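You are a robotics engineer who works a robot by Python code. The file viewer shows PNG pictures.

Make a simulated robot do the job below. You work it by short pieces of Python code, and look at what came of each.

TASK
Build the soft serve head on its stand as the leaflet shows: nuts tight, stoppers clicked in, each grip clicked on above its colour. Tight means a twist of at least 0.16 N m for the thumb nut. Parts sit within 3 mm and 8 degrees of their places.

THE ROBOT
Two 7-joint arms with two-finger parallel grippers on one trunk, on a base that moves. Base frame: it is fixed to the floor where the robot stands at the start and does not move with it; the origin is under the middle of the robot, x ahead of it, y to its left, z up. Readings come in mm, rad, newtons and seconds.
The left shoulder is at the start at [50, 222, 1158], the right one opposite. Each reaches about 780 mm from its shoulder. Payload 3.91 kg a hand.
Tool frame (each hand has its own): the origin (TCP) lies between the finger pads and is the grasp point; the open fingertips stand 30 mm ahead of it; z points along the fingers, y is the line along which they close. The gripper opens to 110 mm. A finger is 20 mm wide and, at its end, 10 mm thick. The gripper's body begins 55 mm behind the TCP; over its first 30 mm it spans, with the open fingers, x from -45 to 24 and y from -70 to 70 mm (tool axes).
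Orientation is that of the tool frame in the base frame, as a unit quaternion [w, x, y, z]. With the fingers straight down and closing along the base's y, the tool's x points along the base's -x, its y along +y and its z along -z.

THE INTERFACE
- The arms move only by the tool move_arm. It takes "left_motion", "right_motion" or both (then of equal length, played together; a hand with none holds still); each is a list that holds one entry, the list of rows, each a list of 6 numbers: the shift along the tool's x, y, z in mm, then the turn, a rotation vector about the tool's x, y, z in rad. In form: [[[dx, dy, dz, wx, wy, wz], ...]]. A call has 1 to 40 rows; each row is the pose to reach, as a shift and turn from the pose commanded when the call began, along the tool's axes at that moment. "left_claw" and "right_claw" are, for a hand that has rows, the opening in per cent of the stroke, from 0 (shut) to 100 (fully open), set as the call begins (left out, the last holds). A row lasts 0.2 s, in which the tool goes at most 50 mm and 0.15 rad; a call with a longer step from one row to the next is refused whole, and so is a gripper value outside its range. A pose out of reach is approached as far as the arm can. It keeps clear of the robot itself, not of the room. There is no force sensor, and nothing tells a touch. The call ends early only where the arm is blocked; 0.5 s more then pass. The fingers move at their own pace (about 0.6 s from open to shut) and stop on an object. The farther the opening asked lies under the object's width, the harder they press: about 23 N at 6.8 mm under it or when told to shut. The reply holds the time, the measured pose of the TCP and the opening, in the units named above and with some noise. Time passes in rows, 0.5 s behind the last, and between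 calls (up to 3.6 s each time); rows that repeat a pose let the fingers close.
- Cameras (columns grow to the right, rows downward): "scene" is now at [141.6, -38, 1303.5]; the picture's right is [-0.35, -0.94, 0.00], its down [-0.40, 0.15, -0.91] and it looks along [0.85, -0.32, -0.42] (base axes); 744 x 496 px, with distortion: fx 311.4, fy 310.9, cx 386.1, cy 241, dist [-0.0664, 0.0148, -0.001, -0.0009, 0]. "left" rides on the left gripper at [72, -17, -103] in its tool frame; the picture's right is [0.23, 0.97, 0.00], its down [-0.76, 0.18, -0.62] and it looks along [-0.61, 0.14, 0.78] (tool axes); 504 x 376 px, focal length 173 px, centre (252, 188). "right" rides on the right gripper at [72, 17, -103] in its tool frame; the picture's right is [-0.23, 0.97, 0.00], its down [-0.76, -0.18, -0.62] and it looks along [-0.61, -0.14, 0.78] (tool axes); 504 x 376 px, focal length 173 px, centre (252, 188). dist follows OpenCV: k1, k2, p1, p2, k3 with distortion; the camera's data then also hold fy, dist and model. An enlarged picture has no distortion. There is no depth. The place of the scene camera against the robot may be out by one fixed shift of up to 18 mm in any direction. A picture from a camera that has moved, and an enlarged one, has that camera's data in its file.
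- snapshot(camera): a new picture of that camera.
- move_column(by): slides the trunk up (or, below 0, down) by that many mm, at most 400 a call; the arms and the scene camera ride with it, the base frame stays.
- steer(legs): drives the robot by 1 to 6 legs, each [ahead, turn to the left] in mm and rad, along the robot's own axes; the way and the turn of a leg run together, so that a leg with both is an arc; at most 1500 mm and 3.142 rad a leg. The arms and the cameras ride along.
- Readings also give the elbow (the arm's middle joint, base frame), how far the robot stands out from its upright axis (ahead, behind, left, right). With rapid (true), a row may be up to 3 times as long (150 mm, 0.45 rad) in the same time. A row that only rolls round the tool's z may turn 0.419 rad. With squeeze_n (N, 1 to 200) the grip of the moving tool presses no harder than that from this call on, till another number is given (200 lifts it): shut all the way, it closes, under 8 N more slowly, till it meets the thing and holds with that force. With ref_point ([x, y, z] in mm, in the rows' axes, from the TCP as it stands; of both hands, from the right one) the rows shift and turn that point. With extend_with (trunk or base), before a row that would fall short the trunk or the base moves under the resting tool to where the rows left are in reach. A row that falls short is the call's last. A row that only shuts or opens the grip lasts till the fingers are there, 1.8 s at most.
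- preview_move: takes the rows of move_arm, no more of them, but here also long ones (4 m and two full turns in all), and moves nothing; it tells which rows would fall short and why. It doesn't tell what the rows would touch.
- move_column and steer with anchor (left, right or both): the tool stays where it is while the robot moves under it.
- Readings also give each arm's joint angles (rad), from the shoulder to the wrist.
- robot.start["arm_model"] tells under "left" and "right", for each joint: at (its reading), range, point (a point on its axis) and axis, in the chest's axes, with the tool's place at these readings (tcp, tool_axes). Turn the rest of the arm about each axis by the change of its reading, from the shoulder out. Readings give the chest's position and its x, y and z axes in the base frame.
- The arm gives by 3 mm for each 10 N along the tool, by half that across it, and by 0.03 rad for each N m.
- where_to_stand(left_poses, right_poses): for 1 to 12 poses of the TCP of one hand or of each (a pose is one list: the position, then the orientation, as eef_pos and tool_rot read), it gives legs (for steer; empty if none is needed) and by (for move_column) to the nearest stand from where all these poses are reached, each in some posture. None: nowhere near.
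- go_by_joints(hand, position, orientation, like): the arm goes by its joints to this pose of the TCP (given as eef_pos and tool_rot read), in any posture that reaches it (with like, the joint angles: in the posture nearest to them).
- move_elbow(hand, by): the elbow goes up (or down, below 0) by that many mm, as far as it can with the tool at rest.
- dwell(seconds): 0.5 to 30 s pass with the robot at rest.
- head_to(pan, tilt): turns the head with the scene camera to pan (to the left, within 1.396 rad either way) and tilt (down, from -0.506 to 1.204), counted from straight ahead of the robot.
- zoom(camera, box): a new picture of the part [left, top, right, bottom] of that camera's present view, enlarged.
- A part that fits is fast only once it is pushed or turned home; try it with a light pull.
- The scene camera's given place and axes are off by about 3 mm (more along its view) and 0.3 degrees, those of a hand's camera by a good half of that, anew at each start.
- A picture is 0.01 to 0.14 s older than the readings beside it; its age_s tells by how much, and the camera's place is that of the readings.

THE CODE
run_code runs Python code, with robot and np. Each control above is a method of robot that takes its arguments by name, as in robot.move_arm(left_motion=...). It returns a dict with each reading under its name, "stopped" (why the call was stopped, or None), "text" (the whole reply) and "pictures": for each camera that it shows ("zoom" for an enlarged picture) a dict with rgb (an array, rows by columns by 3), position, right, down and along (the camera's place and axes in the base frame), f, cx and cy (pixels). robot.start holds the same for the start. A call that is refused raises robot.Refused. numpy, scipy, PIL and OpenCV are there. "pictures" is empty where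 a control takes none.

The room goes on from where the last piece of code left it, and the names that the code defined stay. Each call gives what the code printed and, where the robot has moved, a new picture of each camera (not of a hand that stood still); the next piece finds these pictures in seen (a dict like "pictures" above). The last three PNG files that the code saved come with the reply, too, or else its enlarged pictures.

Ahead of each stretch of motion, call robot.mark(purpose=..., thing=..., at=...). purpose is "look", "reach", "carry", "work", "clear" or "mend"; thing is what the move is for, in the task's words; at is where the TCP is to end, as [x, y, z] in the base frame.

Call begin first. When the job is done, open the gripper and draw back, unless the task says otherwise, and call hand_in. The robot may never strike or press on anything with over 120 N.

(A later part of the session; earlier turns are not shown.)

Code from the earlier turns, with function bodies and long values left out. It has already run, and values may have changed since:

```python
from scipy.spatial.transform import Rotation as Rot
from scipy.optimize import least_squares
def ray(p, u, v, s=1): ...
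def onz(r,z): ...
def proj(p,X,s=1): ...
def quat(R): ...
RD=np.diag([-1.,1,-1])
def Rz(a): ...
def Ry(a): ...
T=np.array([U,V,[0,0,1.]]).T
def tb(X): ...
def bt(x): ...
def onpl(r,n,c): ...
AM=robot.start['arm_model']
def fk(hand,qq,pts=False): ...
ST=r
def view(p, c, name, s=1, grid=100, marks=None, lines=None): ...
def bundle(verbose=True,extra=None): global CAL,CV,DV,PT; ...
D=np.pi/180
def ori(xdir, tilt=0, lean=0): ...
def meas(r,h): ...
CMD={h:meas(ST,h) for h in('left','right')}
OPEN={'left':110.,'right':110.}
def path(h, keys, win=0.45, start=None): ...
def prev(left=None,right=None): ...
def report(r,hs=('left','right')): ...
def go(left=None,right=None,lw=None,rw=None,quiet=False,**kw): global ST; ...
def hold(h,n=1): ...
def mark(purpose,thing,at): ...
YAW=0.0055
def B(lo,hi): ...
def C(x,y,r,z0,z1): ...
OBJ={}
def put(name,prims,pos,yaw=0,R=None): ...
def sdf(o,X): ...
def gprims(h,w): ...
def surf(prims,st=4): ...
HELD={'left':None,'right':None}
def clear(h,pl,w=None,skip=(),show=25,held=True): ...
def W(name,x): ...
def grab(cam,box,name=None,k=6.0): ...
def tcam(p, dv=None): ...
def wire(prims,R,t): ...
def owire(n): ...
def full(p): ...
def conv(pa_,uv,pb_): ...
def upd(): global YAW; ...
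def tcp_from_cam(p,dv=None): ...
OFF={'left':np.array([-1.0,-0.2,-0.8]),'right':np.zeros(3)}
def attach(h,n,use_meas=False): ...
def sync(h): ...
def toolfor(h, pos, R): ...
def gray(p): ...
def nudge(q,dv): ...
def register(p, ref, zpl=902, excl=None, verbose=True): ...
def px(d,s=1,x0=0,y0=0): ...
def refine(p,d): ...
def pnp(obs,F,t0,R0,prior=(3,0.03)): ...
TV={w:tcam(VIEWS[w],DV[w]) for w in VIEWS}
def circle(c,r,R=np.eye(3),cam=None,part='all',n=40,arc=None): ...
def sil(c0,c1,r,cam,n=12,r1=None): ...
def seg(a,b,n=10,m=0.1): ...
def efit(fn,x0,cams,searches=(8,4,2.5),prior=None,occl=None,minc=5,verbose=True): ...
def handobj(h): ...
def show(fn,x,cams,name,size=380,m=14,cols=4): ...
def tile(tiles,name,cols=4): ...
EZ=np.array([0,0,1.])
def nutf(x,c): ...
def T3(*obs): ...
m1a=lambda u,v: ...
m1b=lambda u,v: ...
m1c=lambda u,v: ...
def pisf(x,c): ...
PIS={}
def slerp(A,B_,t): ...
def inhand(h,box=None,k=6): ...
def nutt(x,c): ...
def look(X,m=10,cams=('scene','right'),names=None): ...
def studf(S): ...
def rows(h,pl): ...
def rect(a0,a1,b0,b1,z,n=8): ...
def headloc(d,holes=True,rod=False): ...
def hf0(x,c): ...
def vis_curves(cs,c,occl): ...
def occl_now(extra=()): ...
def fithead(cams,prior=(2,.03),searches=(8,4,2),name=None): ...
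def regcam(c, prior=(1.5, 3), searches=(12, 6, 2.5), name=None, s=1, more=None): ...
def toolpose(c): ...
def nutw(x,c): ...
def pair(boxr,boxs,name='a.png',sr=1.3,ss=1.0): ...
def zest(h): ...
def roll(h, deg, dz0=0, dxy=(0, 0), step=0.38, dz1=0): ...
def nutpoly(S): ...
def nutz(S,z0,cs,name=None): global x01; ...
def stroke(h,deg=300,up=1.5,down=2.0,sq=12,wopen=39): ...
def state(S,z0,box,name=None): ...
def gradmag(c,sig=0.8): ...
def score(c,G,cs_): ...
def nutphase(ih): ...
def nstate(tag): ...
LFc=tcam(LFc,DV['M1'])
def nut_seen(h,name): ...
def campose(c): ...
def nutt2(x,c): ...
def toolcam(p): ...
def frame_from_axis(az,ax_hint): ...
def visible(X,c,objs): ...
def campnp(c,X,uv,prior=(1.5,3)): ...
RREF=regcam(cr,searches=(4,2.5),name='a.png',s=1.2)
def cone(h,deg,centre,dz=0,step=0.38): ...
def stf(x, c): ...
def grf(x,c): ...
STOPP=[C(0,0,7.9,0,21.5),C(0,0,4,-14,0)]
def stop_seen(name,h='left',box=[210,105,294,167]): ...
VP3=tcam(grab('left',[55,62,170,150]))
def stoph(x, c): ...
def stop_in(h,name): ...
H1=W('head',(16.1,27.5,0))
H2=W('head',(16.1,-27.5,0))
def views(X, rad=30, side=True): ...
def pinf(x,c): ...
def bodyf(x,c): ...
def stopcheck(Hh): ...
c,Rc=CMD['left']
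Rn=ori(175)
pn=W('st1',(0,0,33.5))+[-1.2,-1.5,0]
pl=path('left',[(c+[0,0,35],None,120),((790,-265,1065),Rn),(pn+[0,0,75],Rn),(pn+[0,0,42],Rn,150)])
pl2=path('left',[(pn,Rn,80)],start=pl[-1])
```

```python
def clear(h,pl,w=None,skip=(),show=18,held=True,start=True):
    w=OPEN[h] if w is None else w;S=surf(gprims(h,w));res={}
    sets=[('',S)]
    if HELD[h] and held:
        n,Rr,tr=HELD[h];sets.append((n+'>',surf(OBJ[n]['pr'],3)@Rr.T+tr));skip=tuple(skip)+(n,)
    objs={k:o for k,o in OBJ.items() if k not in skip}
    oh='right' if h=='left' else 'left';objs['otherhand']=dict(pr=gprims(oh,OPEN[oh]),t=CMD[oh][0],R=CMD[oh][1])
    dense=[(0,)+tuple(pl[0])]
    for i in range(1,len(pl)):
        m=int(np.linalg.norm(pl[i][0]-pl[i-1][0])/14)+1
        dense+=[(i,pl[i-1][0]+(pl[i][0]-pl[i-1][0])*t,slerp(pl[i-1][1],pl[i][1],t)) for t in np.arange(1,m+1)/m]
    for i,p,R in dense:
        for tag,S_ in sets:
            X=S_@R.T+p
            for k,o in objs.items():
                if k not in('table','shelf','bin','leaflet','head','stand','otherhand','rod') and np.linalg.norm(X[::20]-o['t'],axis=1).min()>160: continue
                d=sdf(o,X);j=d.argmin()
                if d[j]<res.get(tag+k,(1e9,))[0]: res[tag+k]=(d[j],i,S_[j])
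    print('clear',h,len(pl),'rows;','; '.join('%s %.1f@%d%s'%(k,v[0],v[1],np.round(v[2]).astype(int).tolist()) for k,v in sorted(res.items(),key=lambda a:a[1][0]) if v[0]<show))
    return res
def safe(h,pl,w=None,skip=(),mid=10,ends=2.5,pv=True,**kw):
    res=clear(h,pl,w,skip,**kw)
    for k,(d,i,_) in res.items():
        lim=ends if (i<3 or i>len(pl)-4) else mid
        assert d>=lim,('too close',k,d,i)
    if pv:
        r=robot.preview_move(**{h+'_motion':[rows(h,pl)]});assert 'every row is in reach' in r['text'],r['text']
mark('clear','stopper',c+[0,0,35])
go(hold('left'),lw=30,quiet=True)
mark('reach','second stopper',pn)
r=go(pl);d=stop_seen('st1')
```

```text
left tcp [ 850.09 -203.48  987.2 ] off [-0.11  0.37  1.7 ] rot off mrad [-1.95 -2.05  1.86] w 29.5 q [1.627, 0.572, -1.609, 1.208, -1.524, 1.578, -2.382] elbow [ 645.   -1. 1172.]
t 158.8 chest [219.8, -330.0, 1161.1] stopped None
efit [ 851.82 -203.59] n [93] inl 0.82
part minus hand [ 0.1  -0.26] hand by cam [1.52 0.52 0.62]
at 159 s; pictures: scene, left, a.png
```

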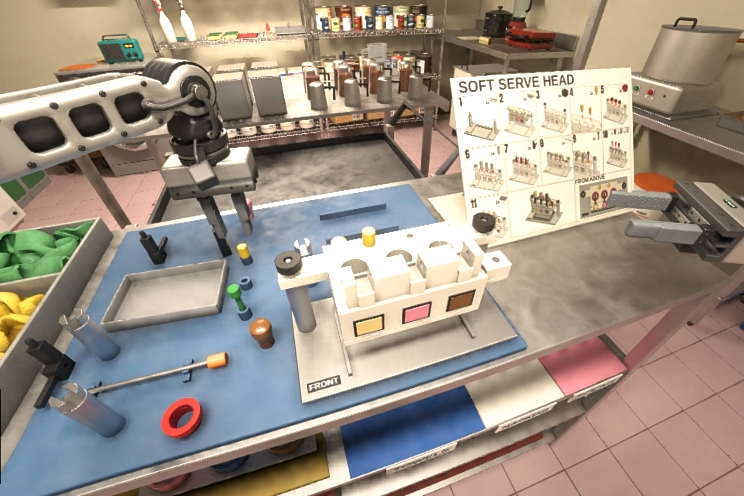

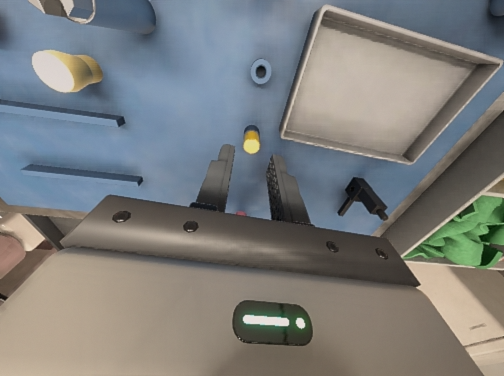

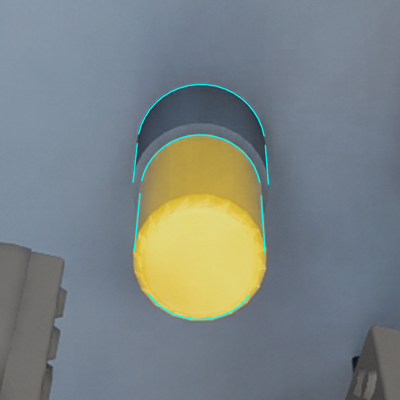

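```python
VL2=tcam(grab('left',[325,168,409,230]))
c,Rc=CMD['left']
r=go(path('left',[(c+[d[0],d[1],-15],None,70),(c+[d[0],d[1],-43],None,70)]))
r=go(hold('left'),lw=0,quiet=True);print(r['left_width'])
x=stop_in('left','st1')
p1,Rs=toolfor('left',H2+[0,0,18],Rz(5*D));c,Rc=CMD['left']
pl=path('left',[(c+[0,0,45],None,110),((800,-310,1075),None),(p1+[22,10,24],Rs),(p1,Rs,80)])
safe('left',pl,15,skip=('hst1',))
mark('carry','second stopper',p1)
r=go(pl);sync('left')
cs,cr=views(H2+[0,0,15])
b0=OBJ['st1']['t'];x=efit(pinf,[*b0,3.8,14.2,3.6],[cs,cr],(10,5,2.5),prior=[2,2,2,.2,.3,.3],occl=[handobj('left')]);print('vs hole',x[:3]-H2)
show(lambda x,c:pinf(x,c)+[circle(H2,4.53)],x,[cs,cr],'a.png',450,30)
```

```text
left tcp [ 850.49 -202.72  942.  ] off [ 0.19  1.39 -0.5 ] rot off mrad [-1.95 -2.05  1.86] w 29.5 q [1.55, 0.574, -1.63, 1.206, -1.562, 1.496, -2.384] elbow [ 644.   -0. 1154.]
t 160.2 chest [219.9, -330.0, 1161.1] stopped None
14.5
efit [ 0.24 -0.27  9.51 -0.  ] n [49] inl 0.91
clear left 14 rows; st1>head 3.7@13[-3, 2, 45]; st1>table 7.3@0[-4, 0, 45]; tray 12.4@0[8, 18, 30]
left tcp [ 698.73 -440.94 1063.1 ] off [-0.61  1.95  1.49] rot off mrad [-2.44  3.75 -0.25] w 14.5 q [1.796, 0.031, -1.566, 1.246, -1.358, 1.651, -1.621] elbow [ 644. -161. 1224.]
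t 163.9 chest [220.3, -330.8, 1157.8] stopped None
efit [ 0.02 -0.12 -0.33 -0.1  -0.36 -0.15] n [298] inl 0.96
efit [-0.2  -0.32 -0.13  0.74 -0.86 -0.53] n [372] inl 0.81
efit [ 699.34 -441.07 1030.58    3.61   14.42    3.37] n [54, 57] inl 0.94
vs hole [-0.57  1.24 17.58]
at 164 s; pictures: scene, left, a.png
```

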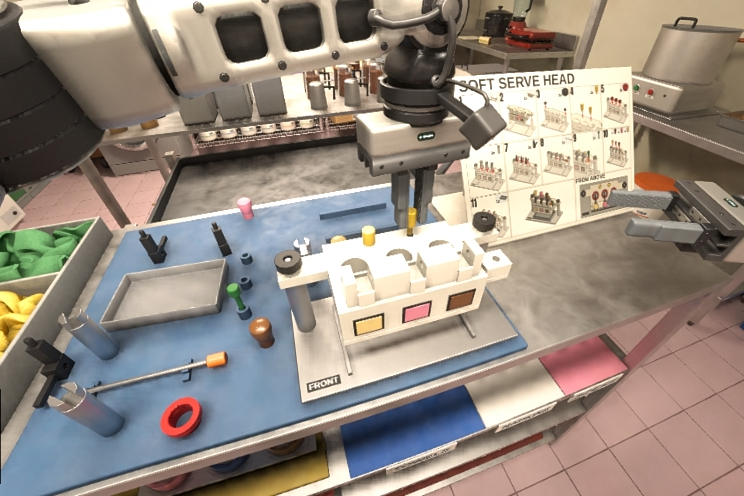

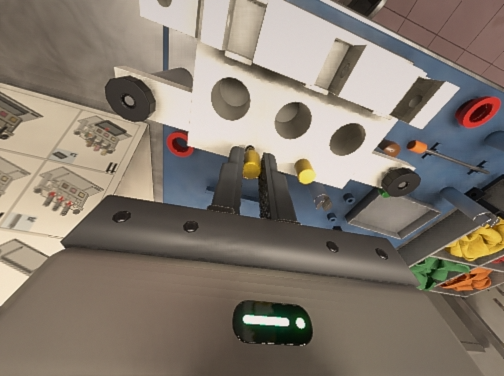

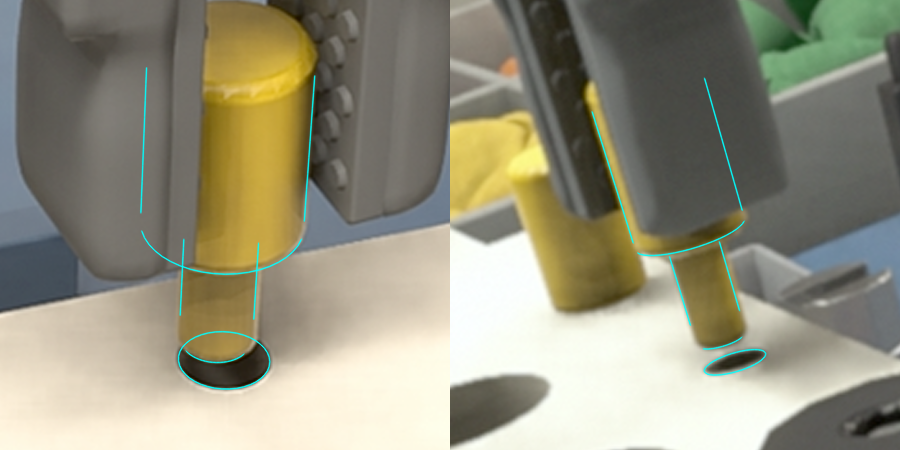

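```python
c,Rc=CMD['left']
r=go(path('left',[(c+[.55,-1.2,-1.2],None,10),(c+[.55,-1.2,-9],None,20)]));z=zest('left')
if z[2]-CMD['left'][0][2]<1.8:
    c,Rc=CMD['left'];mark('work','second stopper',c+[0,0,-13.5])
    r=go(path('left',[(c+[0,0,-13.5],None,18)]));z=zest('left');stopcheck(H2)
```

```text
left tcp [ 698.99 -444.24 1053.4 ] off [-0.9  -0.15  0.79] rot off mrad [-2.44  3.75 -0.25] w 14.5 q [1.78, 0.028, -1.574, 1.25, -1.368, 1.635, -1.618] elbow [ 642. -159. 1222.]
t 165.4 chest [220.3, -330.7, 1157.8] stopped None
off by reading [-0.9  -0.15  0.79] cam [-0.34  1.39  0.98] fk [-1.24 -0.47  0.56]
left tcp [ 699.44 -442.36 1045.9 ] off [-0.46  1.73  6.79] rot off mrad [-5.73 -2.66 -2.25] w 14.5 q [1.768, 0.033, -1.583, 1.26, -1.382, 1.621, -1.614] elbow [ 641. -157. 1217.]
t 166.7 chest [219.8, -328.9, 1158.4] stopped None
off by reading [-0.46  1.73  6.79] cam [-0.76  1.76  6.15] fk [-0.36  2.1   7.44]
efit [-0.75  0.14 -0.49 -0.29 -1.33  0.39] n [278] inl 0.95
efit [ 699.88 -442.41 1013.68] n [33] inl 0.56
vs hole [-0.03 -0.1   0.68]
at 167 s; pictures: scene, left, a.png
```

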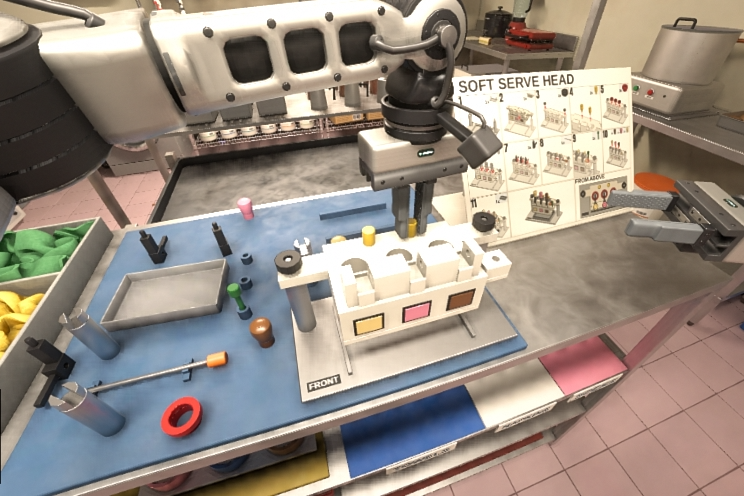

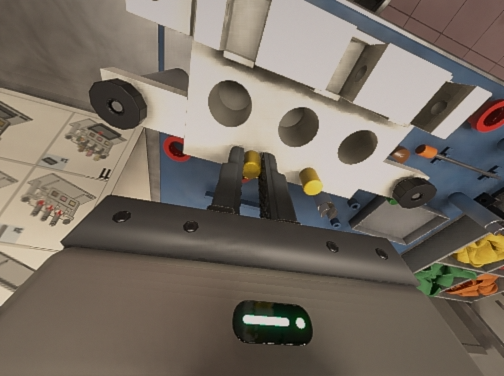

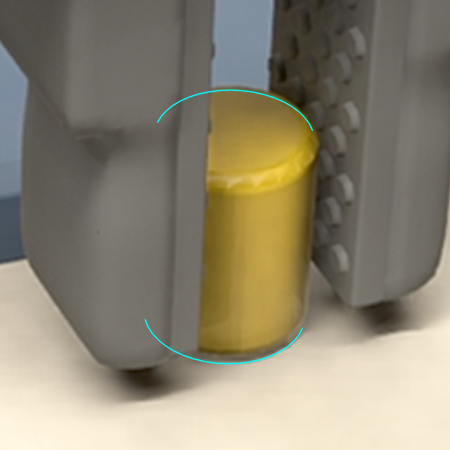

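```python
c,Rc=CMD['left']
r=go(path('left',[(c+[0,0,8.8],None,25)]));_=zest('left');stopcheck(H2)
def ringf(x,c):
    # u,v,ztop,ro,ri,flange thickness,r neck,zbottom
    p=x[:3];b=np.array([x[0],x[1],x[7]])
    return [circle(p,x[3],n=50),circle(p,x[4],n=40),circle(p-EZ*x[5],x[3],cam=c,part='near',arc=1.3),circle(b,x[6],cam=c,part='near',arc=0.9)]
tl=[];RNG={}
for k,cams in(('ring1',[TV['M0'],TV['M1'],TV['ML1'],TV['MR0']]),('ring2',[TV['M0'],TV['M1'],TV['ML1'],RREF]),('ring3',[TV['M0'],TV['M1'],TV['ML2']])):
    x=efit(ringf,[*tb(PT[k]),20,13,7,14.5,894.5],cams,(7,4,2),prior=[2,2,2,1,1,2,1,.3]);RNG[k]=x;tl+=show(ringf,x,cams,None,260,12)
tile(tl,'b.png',6)
```

```text
left tcp [ 699.66 -442.53 1046.  ] off [-0.23  1.56 -1.91] rot off mrad [1.54 4.2  1.74] w 14.5 q [1.768, 0.028, -1.583, 1.253, -1.377, 1.628, -1.618] elbow [ 642. -162. 1216.]
t 167.9 chest [220.1, -330.0, 1156.5] stopped None
off by reading [-0.23  1.56 -1.91] cam [-1.45  1.29 -2.66] fk [-0.92  0.9  -3.57]
efit [-0.09  0.07 -0.36 -0.45 -0.29 -0.24] n [279] inl 0.95
efit [ 699.88 -442.55 1013.7 ] n [33] inl 0.61
vs hole [-0.02 -0.24  0.71]
efit [ 594.41 -142.54  913.84   19.97   12.44    7.8    14.57  894.23] n [130, 129, 130, 130] inl 0.79
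efit [ 782.67 -433.89  913.99   19.99   12.38    7.85   14.75  894.5 ] n [130, 130, 130, 130] inl 0.85
efit [ 772.37 -533.54  913.81   20.01   12.45    7.65   14.44  894.19] n [129, 130, 118] inl 0.87
at 168 s; pictures: scene, a.png, b.png
```

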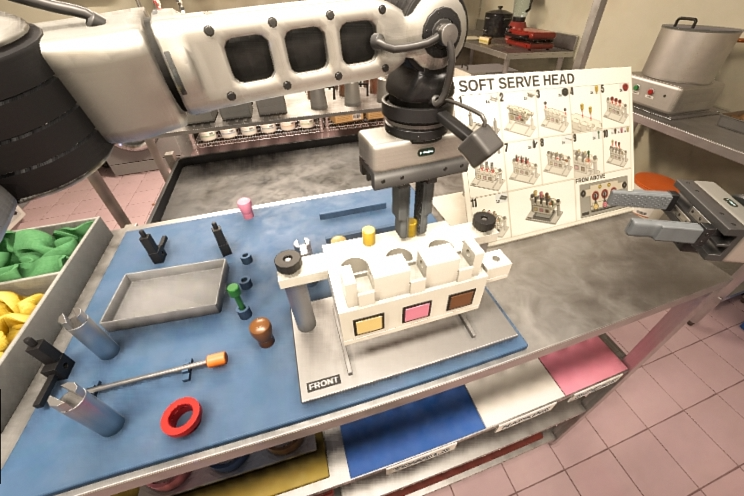

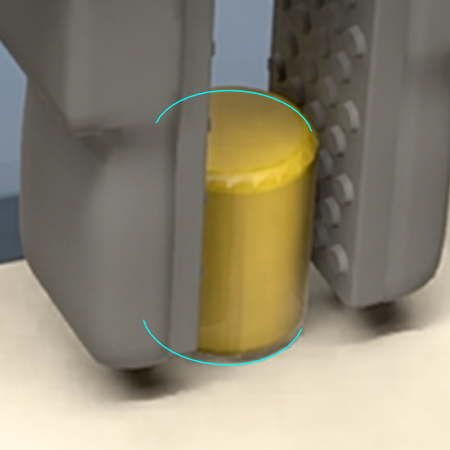

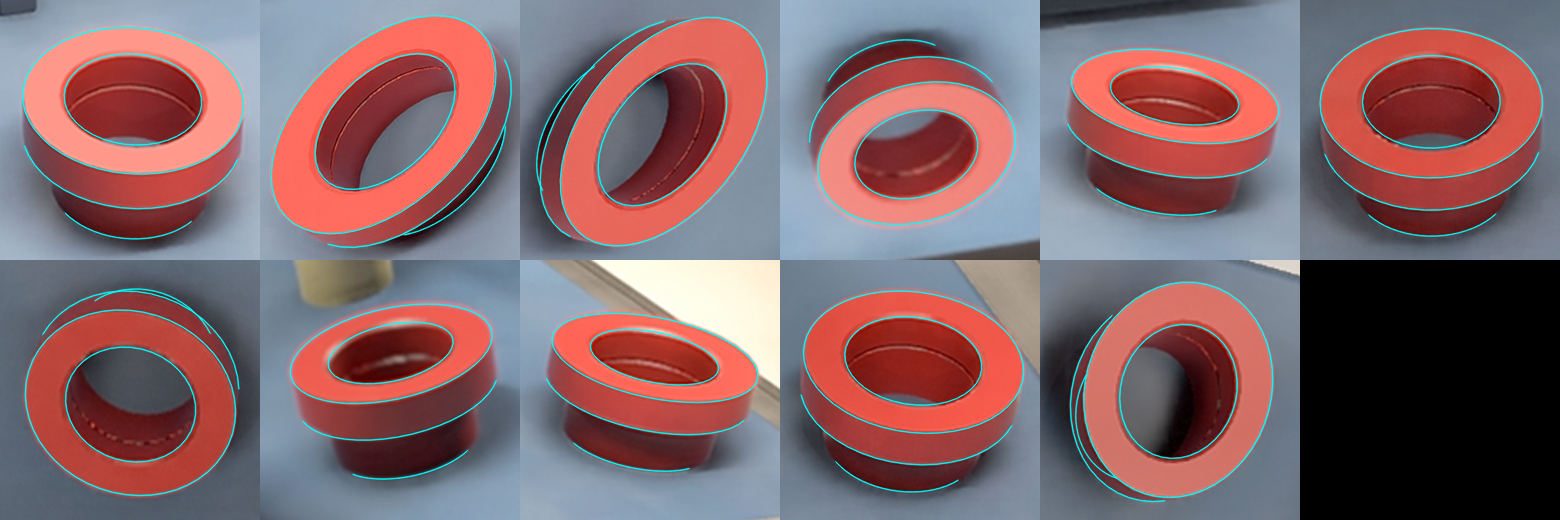

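```python
put('st1',STOPP,H2+[0,0,.6]);HELD['left']=None
RINGP=[C(0,0,20,0,8),C(0,0,14.9,-12,0)]   # origin under the flange
for k in RNG: put(k,RINGP,(*RNG[k][:2],906))
c,Rc=CMD['left'];Rn=ori(185);pn=W('ring1',(0,0,31.5))+[-1,-1.2,0]
pl=path('left',[(c+[0,0,42],None,120),((640,-230,1085),Rn),(pn+[0,0,85],Rn),(pn+[0,0,38],Rn,150)])
pl2=path('left',[(pn,Rn,80)],start=pl[-1]);clear('left',pl2,54)
safe('left',pl,54,mid=8)
mark('clear','second stopper',c+[0,0,42])
go(hold('left'),lw=54,quiet=True)
mark('reach','red ring',pn)
r=go(pl)
RP=[19.98,12.43,7.85]
def ringtop(x,c,R=np.eye(3),neck=False):
    p=np.array(x[:3]);L=[circle(p,RP[0],R,n=50),circle(p,RP[1],R,n=40),circle(p-R[:,2]*RP[2],RP[0],R,c,'near',arc=1.2)]
    if neck: L.append(circle(p-R[:,2]*19.7,14.6,R,c,'near',arc=.9))
    return L
def ring_seen(name,h):
    c=tcam(grab(h,[210,108,294,170]));o=OBJ[name];G=gradmag(c,1.2)
    fn=lambda x,cc:ringtop([x[0],x[1],913.9],cc)
    best=max((score(c,G,fn([o['t'][0]+a,o['t'][1]+b],c)),a,b) for a in np.arange(-4,4.1,.5) for b in np.arange(-4,4.1,.5))
    x=efit(fn,o['t'][:2]+best[1:],[c],(4,2));show(fn,x,[c],'a.png',350,40);p,R=toolpose(c)
    print('part minus hand',x-p[:2],'hand by cam',p-CMD[h][0]);return x-p[:2]
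d=ring_seen('ring1','left')
```

```text
clear left 5 rows; ring1 5.9@4[-2, 27, 24]; table 12.5@4[-8, 27, 30]; p1 12.5@4[-29, 70, -55]
clear left 14 rows; head 10.1@0[-8, 37, 30]; st2 10.8@2[-8, 37, 30]; st1 17.3@2[-2, -27, 30]
left tcp [ 593.61 -142.83  974.6 ] off [ 0.21  0.91 -0.9 ] rot off mrad [3.3  6.41 1.74] w 53.5 q [1.627, 1.161, -1.614, 2.428, -1.546, 1.56, -1.581] elbow [ 548.  144. 1164.]
t 171.7 chest [219.9, -328.7, 1159.0] stopped None
efit [ 594.21 -143.26] n [108] inl 0.88
part minus hand [ 0.58 -0.67] hand by cam [ 0.22  1.15 -1.63]
at 172 s; pictures: scene, left, a.png
```

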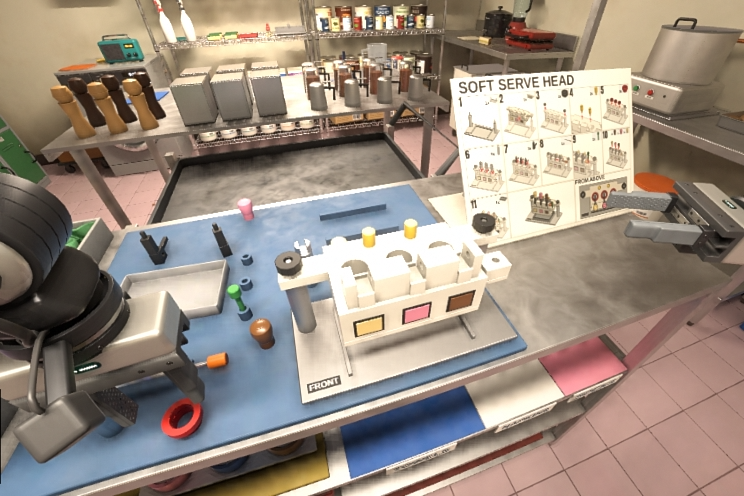

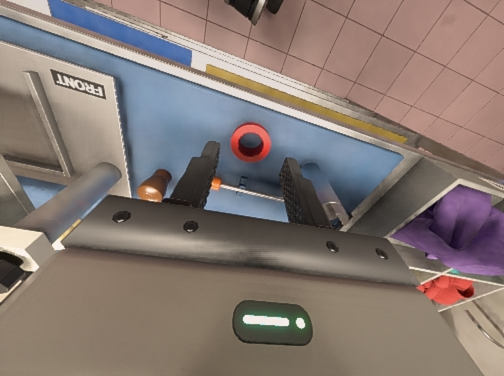

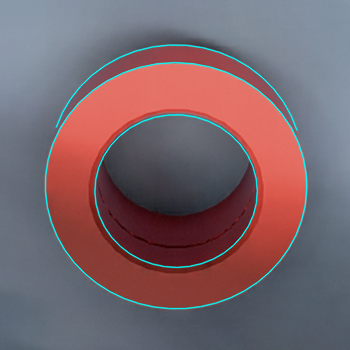

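```python
c,Rc=CMD['left']
r=go(path('left',[(c+[d[0],d[1],-12],None,70),(c+[d[0],d[1],-37.2],None,70)]))
r=go(hold('left'),lw=0,quiet=True);print(r['left_width'])
def ring_in(h,name,fname='a.png'):
    ih=inhand(h,[210,125,294,187]);G=gradmag(ih,1.2)
    fn=lambda x,c:ringtop(x,c,Rot.from_rotvec([0,x[3],0]).as_matrix()@RD)
    best=max((score(ih,G,fn(np.array([a,b,z,0]),ih)),a,b,z) for a in np.arange(-3,3,.5) for b in(-1,-.5,0,.5,1) for z in np.arange(20,26,.5))
    x=efit(fn,[*best[1:],0],[ih],(4,2),prior=[2,1,2,.02]);show(fn,x,[ih],fname,350,40)
    HELD[h]=(name,RD,np.array([x[0],x[1],x[2]+7.9]));return x
x=ring_in('left','ring1')
BO=[W('head',(-20,b,0)) for b in(55,0,-55)]
OFF['left']=np.array([0.2,1.0,0.5])
p1,Rs=toolfor('left',BO[0]+[0,0,16],Rz(YAW));c,Rc=CMD['left'];print(Rs[:,0])
pl=path('left',[(c+[0,0,50],None,130),((615,-215,1085),None),(p1+[-5,25,38],Rs),(p1,Rs,90)])
safe('left',pl,40,mid=8)
mark('carry','red ring',p1)
r=go(pl);sync('left')
def ring_vs(h,name,Bo,side=True):
    cs,cr=views(Bo+[0,0,15],side=side);cl=regcam(tcam(grab(h,[110,20,390,200],None,4)),searches=(10,5,2.5))
    cams=[cs,cl]+([cr] if side else []);fn=lambda x,c:ringtop(x,c,Rot.from_rotvec([x[3],x[4],0]).as_matrix(),neck=c['cam']!=h)
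    p,R=toolpose(cl);x0=p+R@(HELD[h][2]-[0,0,7.9]);print('by hand cam',x0-[0,0,7.9]-Bo)
    x=efit(fn,[*x0,0,0],cams,(7,4,2),prior=[2,2,2,.02,.02],occl=occl_now() if False else ['head',handobj(h)]);print('vs bore',x[:3]-[0,0,7.9]-Bo,'lean deg',x[3:]/D)
    show(lambda x,c:fn(x,c)+[circle(Bo,15.85)],x,cams,'b.png',400,20);return x[:3]-[0,0,7.9]-Bo
e=ring_vs('left','ring1',BO[0])
```

```text
left tcp [ 593.11 -142.8   938.5 ] off [-0.88  1.61  0.2 ] rot off mrad [3.3  6.41 1.74] w 53.5 q [1.532, 1.159, -1.672, 2.419, -1.679, 1.494, -1.581] elbow [ 551.  143. 1151.]
t 173.0 chest [220.0, -328.6, 1159.0] stopped None
37.8
efit [ 0.4  -0.17 23.7  -0.  ] n [106] inl 0.70
[-1.   -0.01  0.  ]
clear left 13 rows; ring1>head 3.5@12[-12, 8, 44]; ring1>table 5.5@0[-15, 0, 44]; head 17.0@12[-8, 30, 30]; ring1>st2 17.1@12[-16, -12, 32]
left tcp [ 664.9  -359.34 1061.9 ] off [1.61 1.61 1.77] rot off mrad [-1.99 -0.15  4.24] w 37.8 q [1.798, 0.325, -1.531, 1.689, -1.342, 1.656, -1.546] elbow [ 649.  -72. 1221.]
t 176.9 chest [220.3, -328.7, 1159.1] stopped None
register: few points 1
efit [-0.17 -0.09 -1.07  0.05 -0.77 -0.17] n [266] inl 0.94
efit [-0.16  0.05 -0.13  0.1  -1.6  -0.2 ] n [332] inl 0.82
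efit [ 0.83 -0.21  0.02  1.94  1.52  2.43] n [236] inl 0.85
by hand cam [ 1.01  1.03 17.26]
efit [ 664.15 -359.22 1038.21    0.01    0.  ] n [88, 94, 67] inl 0.81
vs bore [ 1.06  0.9  17.27] lean deg [0.63 0.22]
at 177 s; pictures: scene, left, a.png, b.png
```

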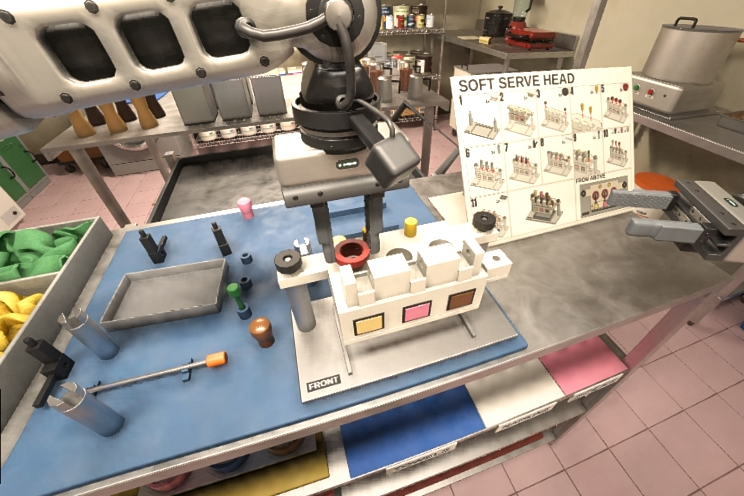

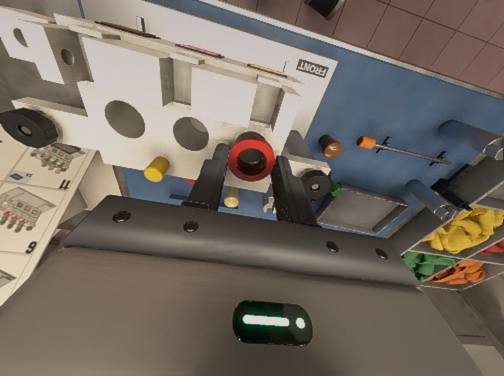

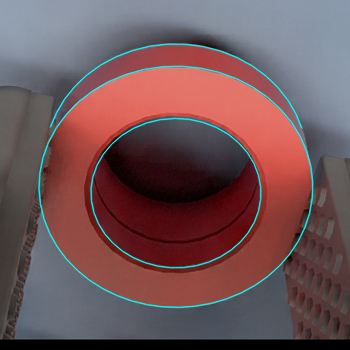

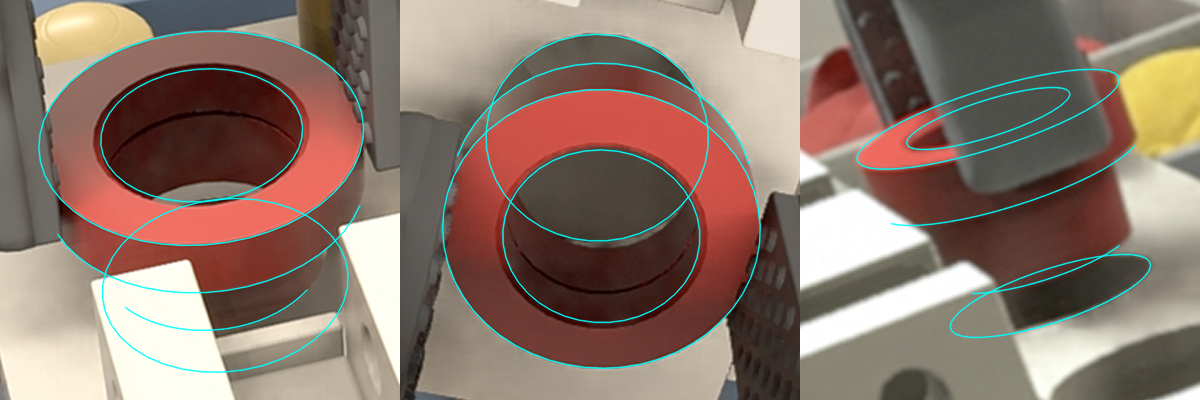

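```python
def seat_ring(h,name,Bo,e):
    c,Rc=CMD[h];o0_=zest(h)[2]-c[2]
    r=go(path(h,[(c+[-e[0],-e[1],-2],None,14),(c+[-e[0],-e[1],-(e[2]-6)],None,25)]),quiet=True);o1=zest(h)[2]-CMD[h][0][2]
    assert o1-o0_<1.8,'resists'
    c,Rc=CMD[h];r=go(path(h,[(c+[0,0,-8],None,20)]));zest(h)
    return ring_vs(h,name,Bo,side=(h=='left'))
e=seat_ring('left','ring1',BO[0],e)
```

```text
off by reading [1.61 1.61 1.77] cam [0.26 1.68 1.64] fk [0.63 2.47 3.62]
off by reading [0.61 1.31 2.54] cam [0.55 0.77 0.57] fk [0.39 1.92 3.42]
left tcp [ 662.25 -362.04 1045.9 ] off [ 0.02 -0.18  5.04] rot off mrad [-3.84 -2.29  4.24] w 37.8 q [1.768, 0.326, -1.55, 1.71, -1.377, 1.623, -1.531] elbow [ 653.  -73. 1214.]
t 179.2 chest [220.2, -328.5, 1159.2] stopped None
off by reading [ 0.02 -0.18  5.04] cam [-0.23 -0.88  4.14] fk [0.44 1.58 5.55]
register: few points 0
efit [-0.4   0.06 -0.8  -0.25 -0.9  -0.02] n [264] inl 0.94
efit [-0.12  0.1  -0.26  0.88 -1.36  0.29] n [325] inl 0.78
efit [ 0.71  1.51 -0.51  2.4   0.47  1.23] n [182] inl 0.91
by hand cam [-0.45 -0.96  0.01]
efit [ 662.58 -361.16 1020.69   -0.     -0.03] n [51, 91, 31] inl 0.76
vs bore [-0.52 -1.04 -0.25] lean deg [-0.19 -1.48]
at 179 s; pictures: scene, left, b.png
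```

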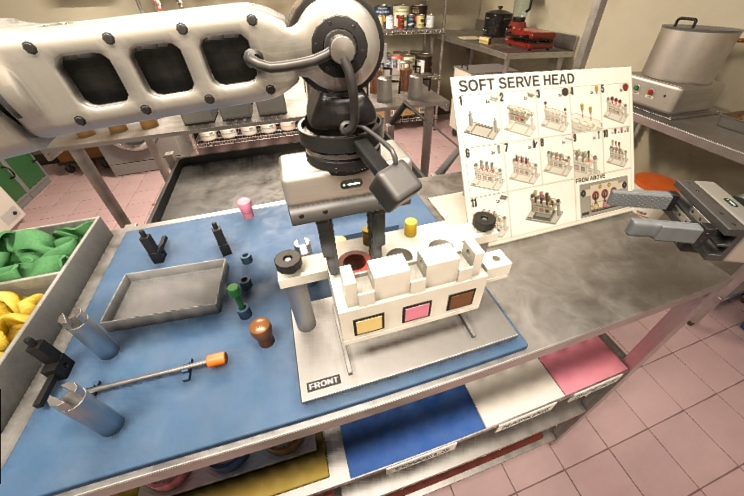

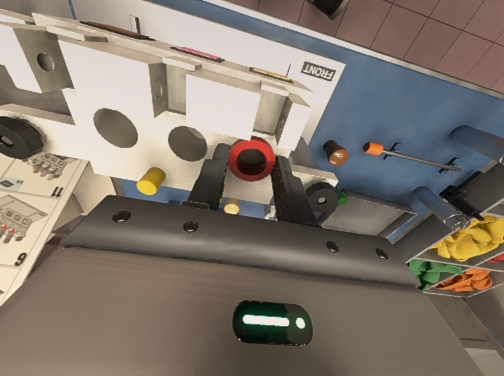

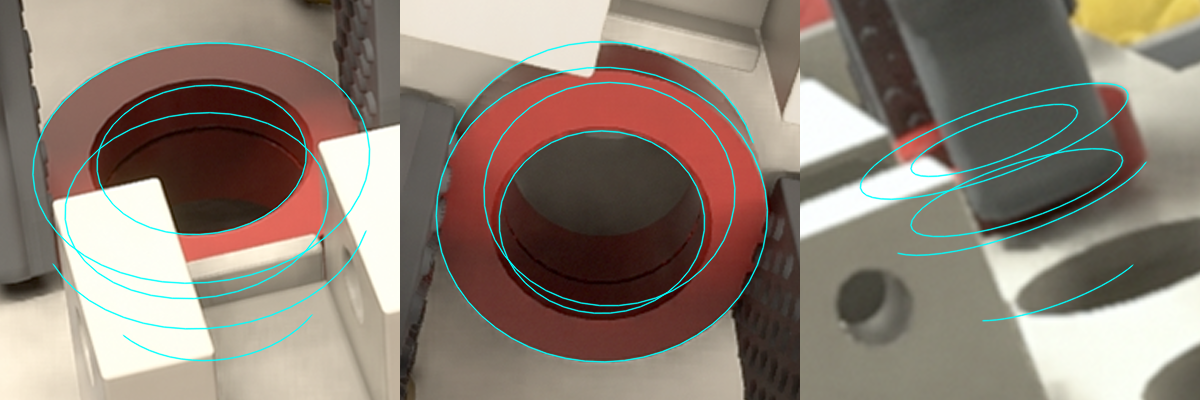

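```python
RP[1]=13.2
put('ring1',RINGP,BO[0]+[e[0],e[1],0])
tl=[]
for k,c in(('p3',VP3),('p3',TV['ML1']),('p3',TV['M1']),('p2',TV['ML1']),('p1',TV['ML1']),('p1',TV['M1'])):
    uv=proj(c,[*PIS[k][:2],976]);h_=c['f']*20/np.linalg.norm(c['position']-[*PIS[k][:2],976])*1.25;b=np.r_[uv-h_,uv+h_].astype(int);b[2:]=b[:2]+int(2*h_)
    o=view(c,b,None,480/int(2*h_),0);t=np.zeros((480,480,3),np.uint8);t[:o.shape[0],:o.shape[1]]=o[:480,:480];tl.append(t);print(k,b,480/int(2*h_))
tile(tl,'a.png',3)
```

```text
p3 [ 71 104 418 451] 1.38328530259366
p3 [ 894  822 1042  970] 3.2432432432432434
p3 [1824  423 2025  624] 2.388059701492537
p2 [1859  712 1968  821] 4.4036697247706424
p1 [2020  295 2140  415] 4.0
p1 [ 264 1393  476 1605] 2.2641509433962264
at 179 s; pictures: a.png
```

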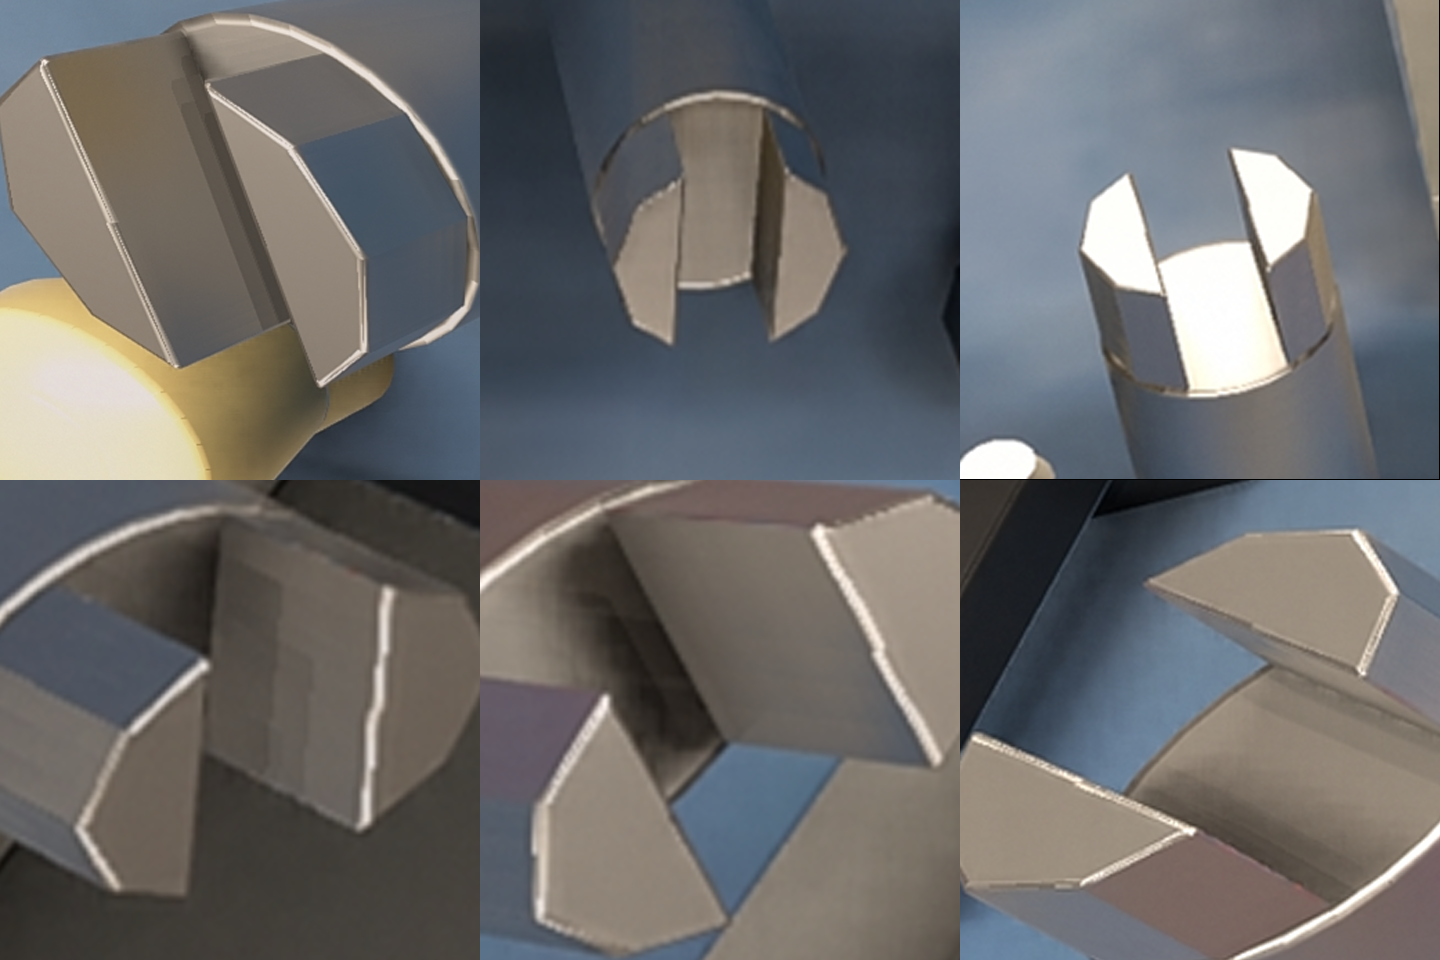

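```python
a=lambda u,v:('ML1',894+(u+.5)/3.2432-.5,822+(v+.5)/3.2432-.5);b=lambda u,v:('M1',1824+(u+.5)/2.388-.5,423+(v+.5)/2.388-.5)
for pa_,pb_ in[((201,180),(309,271)),((192,345),(269,149)),((135,264),(356,192)),((308,173),(205,296)),((292,343),(170,173)),((367,250),(119,251))]:
    X,e_=T3(a(*pa_),b(*pb_));print(X-[*PIS['p3'][:2],0],e_)
PD=dict(s=5.,r=11.8,h=14.)
def prong(d):
    a0=np.arcsin(d['s']/d['r']);an=np.linspace(a0,np.pi-a0,5);P=np.stack([d['r']*np.cos(an),d['r']*np.sin(an),0*an],1)
    return [seg(sg*P[i],sg*P[(i+1)%5],12 if i==4 else 5,.12) for sg in(1,-1) for i in range(5)]
def pistonf(top,R,c,d=PD,body=(16,80)):
    L=[a_@R.T+top for a_ in prong(d)]+[circle(top-R[:,2]*d['h'],12,R,c,'near')]
    if body: L+=sil(top-R[:,2]*body[0],top-R[:,2]*body[1],12,c,20)
    return L
tl=[];PY={}
for k in('p3','p2','p1'):
    cams=[TV['M0'],TV['M1'],TV['ML1']];Gs=[gradmag(c,1.2) for c in cams]
    best=max((sum(score(c,G,pistonf(np.array([*PIS[k][:2],z]),Rz(y*D),c,body=None)) for c,G in zip(cams,Gs)),y,z) for y in range(-90,90,3) for z in(979,980,981))
    fn=lambda x,c:pistonf(x[:3],Rz(x[3]),c,dict(s=x[4],r=x[5],h=x[6]))
    x=efit(fn,[*PIS[k][:2],best[2],best[1]*D,5,11.8,14],cams,(4,2.5,2));PY[k]=x;print(k,x[3]/D);tl+=show(lambda x,c:fn(x,c)[:11],x,cams[1:],None,250,10)
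tile(tl,'a.png',6)
```

```text
[ -8.67  -5.85 977.92] [0.08 0.08]
[ 10.48  -4.14 978.81] [0.06 0.06]
[  0.21 -11.62 979.56] [0.19 0.19]
[-10.2    4.35 978.66] [0.19 0.19]
[ 10.1    5.99 978.55] [0.12 0.12]
[ -1.7   11.67 979.3 ] [0.03 0.03]
efit [ 768.49 -303.83  978.96    0.09    5.12   11.51   13.14] n [123, 106, 104] inl 0.95
p3 4.973057634081363
efit [716.49 -25.39 979.12   0.57   4.94  11.65  13.07] n [119, 118, 118] inl 0.92
p2 32.799756799539416
efit [611.59 -60.99 978.9    0.98   4.97  11.56  12.92] n [124, 101, 124] inl 0.82
p1 55.902090498202774
at 179 s; pictures: a.png
```

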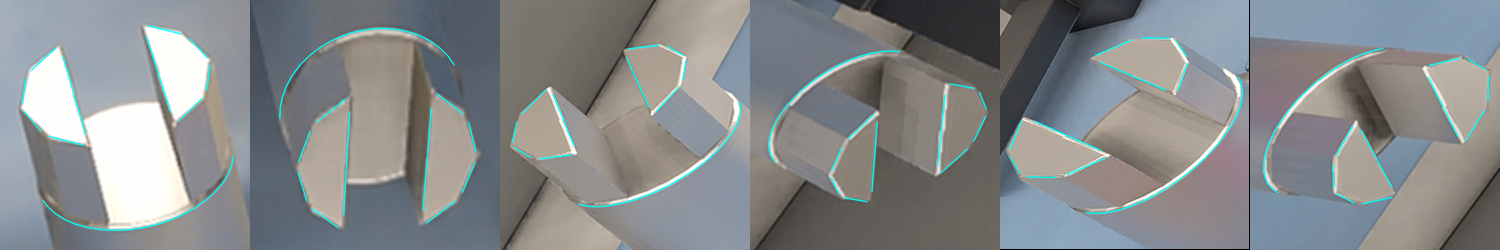

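```python
def plane(c,a,b):
    o,d1=ray(c,*a);_,d2=ray(c,*b);n=np.cross(d1,d2);return n/np.linalg.norm(n),o
n1,o1=plane(TV['M0'],(1485,0),(1545,383))
for uv in[(30,116),(60,480),(100,900)]:
    print(onpl(ray(LFc,*uv),n1,n1@o1))
print(onz(ray(TV['M0'],1545,383),886),onz(ray(TV['M0'],1288,210),886))
rs=dict(robot.snapshot(camera='right')['pictures']['right'],cam='right');rs=tcam(rs)
LEAF=np.array([[769,-594,886],[860,-606,1140],[951,-613,1140]])
print(proj(rs,LEAF))
p=grab('right',[290,0,504,230],None,2);view(tcam(p),full(p),'a.png',1.5,lines=[LEAF[[0,1]],(LEAF[[0,2]],(255,0,0))]+owire('leaflet'))
```

```text
[ 944.37 -609.88 1140.74]
[ 881.97 -600.56 1058.77]
[ 813.62 -594.89  957.87]
[ 765.51 -591.27  886.  ] [ 955.1  -585.24  886.  ]
[[304.56 176.65]
 [362.55 -13.25]
 [415.92 -27.95]]
at 179 s; pictures: a.png
```

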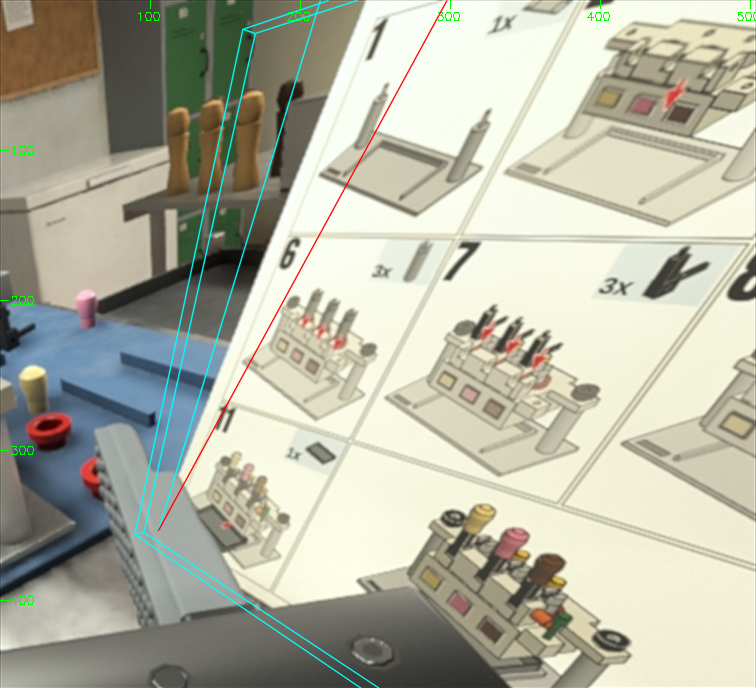

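```python
put('leaflet',[B((0,-412,0),(8,0,305))],(763,-589,886),R=Ry(31*D))
PISP=[C(0,0,12,-84.5,0)]
for k in PY: put(k,PISP,(*PY[k][:2],979),PY[k][3])
HELD['left']=None
c,Rc=CMD['left'];Rn=ori(180+PY['p1'][3]/D);pn=W('p1',(0,0,2))
plL=path('left',[(c+[0,0,52],None,120),((625,-150,1090),Rn),(pn+[0,0,48],Rn,150)])
safe('left',plL,48,mid=6,ends=2);clear('left',path('left',[(pn,Rn,80)],start=plL[-1]),40)
c,Rc=CMD['right'];Rn=ori(3);pr3=W('ring3',(0,0,31))
plR=path('right',[((690,-625,1105),slerp(Rc,Rn,.7)),(pr3+[0,0,150],Rn),(pr3+[0,0,38],Rn,170)])
safe('right',plR,54,mid=8);clear('right',path('right',[(pr3,Rn,80)],start=plR[-1]),54)
```

```text
clear left 16 rows; head 3.0@0[-8, 34, 30]; ring1 3.4@0[-2, 24, 30]
clear left 6 rows; p1 8.1@3[2, 20, 16]
clear right 19 rows; leaflet 16.5@18[95, 44, -88]
Traceback (most recent call last):
  File "code90", line 11, in <module>
    safe('right',plR,54,mid=8);clear('right',path('right',[(pr3,Rn,80)],start=plR[-1]),54)
    ~~~~^^^^^^^^^^^^^^^^^^^^^^
  File "code80", line 28, in safe
    r=robot.preview_move(**{h+'_motion':[rows(h,pl)]});assert 'every row is in reach' in r['text'],r['text']
                                                              ^^^^^^^^^^^^^^^^^^^^^^^^^^^^^^^^^^^^
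AssertionError: right hand would fall short: row 14, 15, 16, 17, 18, 19 (row 14: joint 1, 2 at its end (1 is at the shoulder); short by 22.0 mm and 0.087 rad; another posture of the arm reaches the last pose; with extend_with the robot looks for a place from which the rows are in reach)
at 179 s; pictures: scene
```

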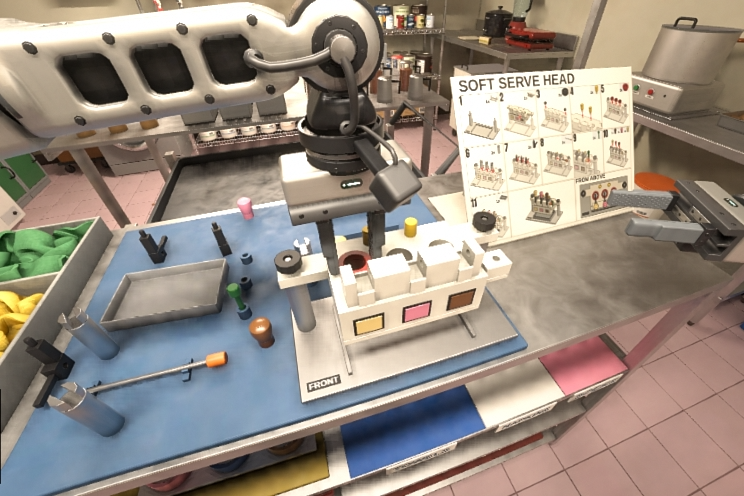

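```python
def chest(): return tb(np.array(ST['chest position'])),T.T@Rz(-0.348)
def fkt(h,q,pts=False):
    t,Rc_=chest();o=fk(h,q,True);return (t+Rc_@o[0],Rc_@o[1],o[2]@Rc_.T+t) if pts else (t+Rc_@o[0],Rc_@o[1])
def ik(h,p,R,q0,wq=0.5):
    rg=np.array(AM[h]['range'])
    def res(q):
        a,b=fkt(h,q);return np.r_[a-p,Rot.from_matrix(b@R.T).as_rotvec()*200,(q-q0)*wq]
    f=least_squares(res,np.clip(q0,rg[:,0]+.03,rg[:,1]-.03),bounds=(rg[:,0]+.02,rg[:,1]-.02));return f.x,np.linalg.norm(f.fun[:6])
q0=np.array(ST['right_joint angles']);print(q0,fkt('right',q0)[0])
for tgt in([(772,-533.5,1100),ori(3)],[(690,-640,1130),ori(20)],[(640,-700,1130),ori(30,20,230)]):
    q1,e_=ik('right',np.array(tgt[0],float),tgt[1],np.array([1.9,.5,-1.8,1.2,-1.2,1.5,.3]));print(q1,e_)
    pj=[fkt('right',q0+(q1-q0)*t) for t in np.linspace(0,1,21)]
    print(np.array([a[0] for a in pj[::2]]).round().tolist());clear('right',pj,56,show=70)
    print('elbow',np.array([fkt('right',q0+(q1-q0)*t,True)[2][3] for t in np.linspace(0,1,6)]).round().tolist())
```

```text
[-0.92  1.81  0.39  1.48  0.33  1.31 -2.09] [ 610.14 -723.18 1048.03]
[ 1.96  0.33 -1.83  1.08 -1.19  1.64  0.45] 0.0005590832659704245
[[610.0, -723.0, 1048.0], [578.0, -764.0, 1038.0], [559.0, -777.0, 1012.0], [561.0, -761.0, 981.0], [583.0, -722.0, 955.0], [618.0, -668.0, 944.0], [654.0, -608.0, 949.0], [686.0, -556.0, 965.0], [714.0, -524.0, 991.0], [743.0, -517.0, 1031.0], [772.0, -534.0, 1100.0]]
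clear right 21 rows; table -19.5@11[-45, 70, -96]; head -16.4@16[-2, -33, 30]; stand -12.7@14[-8, 28, 30]; nut1 -5.2@15[-2, -43, -22]; leaflet -0.2@16[108, 44, -92]; st1 24.6@17[-2, -38, 30]; shelf 30.3@20[48, 4, -245]; otherhand 37.8@20[-45, -70, -55]; ring3 40.2@16[10, 38, 24]
elbow [[277.0, -819.0, 1191.0], [217.0, -816.0, 1135.0], [251.0, -801.0, 1054.0], [364.0, -776.0, 1035.0], [477.0, -730.0, 1116.0], [512.0, -656.0, 1264.0]]
[ 2.07  0.75 -1.81  1.43 -1.22  1.73  0.11] 0.00055915012122781
[[610.0, -723.0, 1048.0], [581.0, -747.0, 1049.0], [560.0, -753.0, 1039.0], [554.0, -742.0, 1023.0], [563.0, -718.0, 1009.0], [581.0, -685.0, 1001.0], [604.0, -651.0, 1003.0], [628.0, -624.0, 1014.0], [651.0, -611.0, 1036.0], [673.0, -617.0, 1072.0], [690.0, -640.0, 1130.0]]
clear right 21 rows; nut1 35.6@17[8, -28, 30]; head 38.5@16[8, -38, 30]; table 46.5@10[-45, 70, -55]; stand 46.6@17[8, -28, 30]
elbow [[277.0, -819.0, 1191.0], [225.0, -818.0, 1159.0], [240.0, -814.0, 1102.0], [317.0, -807.0, 1085.0], [401.0, -789.0, 1146.0], [428.0, -749.0, 1267.0]]
[ 2.03  1.17 -1.67  1.64 -1.17  1.58 -0.21] 0.001366083492384651
[[610.0, -723.0, 1048.0], [587.0, -736.0, 1058.0], [570.0, -741.0, 1059.0], [559.0, -739.0, 1055.0], [558.0, -729.0, 1049.0], [565.0, -716.0, 1045.0], [577.0, -701.0, 1046.0], [594.0, -688.0, 1053.0], [611.0, -683.0, 1068.0], [628.0, -686.0, 1093.0], [640.0, -700.0, 1130.0]]
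clear right 21 rows; 
elbow [[277.0, -819.0, 1191.0], [233.0, -818.0, 1183.0], [226.0, -818.0, 1150.0], [258.0, -819.0, 1131.0], [305.0, -818.0, 1153.0], [331.0, -808.0, 1218.0]]
at 179 s; pictures: none, as the robot has not moved
```

```python
mark('clear','red ring',CMD['left'][0]+[0,0,52])
go(hold('left'),lw=48,quiet=True)
mark('reach','piston',pn)
r=go(plL)
pj,Rj=np.array([640,-700,1130.]),ori(30,20,230)
mark('reach','red ring',pr3)
r=robot.go_by_joints(hand='right',position=[float(a) for a in bt(pj)],orientation=quat(T@Rj),like=[float(a) for a in q1]);ST=r
print(r['text'].split('head pan, tilt')[1]);CMD['right']=(pj,Rj);report(r)
```

```text
left tcp [ 609.53  -59.52 1027.8 ] off [-2.06  1.47 -1.2 ] rot off mrad [-2.34 -3.81 -5.1 ] w 47.8 q [1.82, 1.466, -1.574, 2.363, -1.377, 1.721, -1.049] elbow [ 467.  187. 1173.]
t 183.4 chest [218.9, -328.6, 1158.3] stopped None
: [-0.099, 0.7]
left tcp [ 609.65  -59.71 1028.1 ] off [-1.94  1.28 -0.9 ] rot off mrad [-0.64 -2.76 -2.46] w 47.8 q [1.843, 1.464, -1.602, 2.363, -1.379, 1.716, -1.047] elbow [ 471.  190. 1174.]
right tcp [ 640.18 -699.45 1131.  ] off [0.18 0.55 1.  ] rot off mrad [ 0.05  4.08 -2.  ] w 55.7 q [1.958, 1.168, -1.578, 1.642, -1.199, 1.614, -0.188] elbow [ 334. -811. 1211.]
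t 189.3 chest [219.5, -329.2, 1159.5] stopped None
at 189 s; pictures: scene, right, left
```

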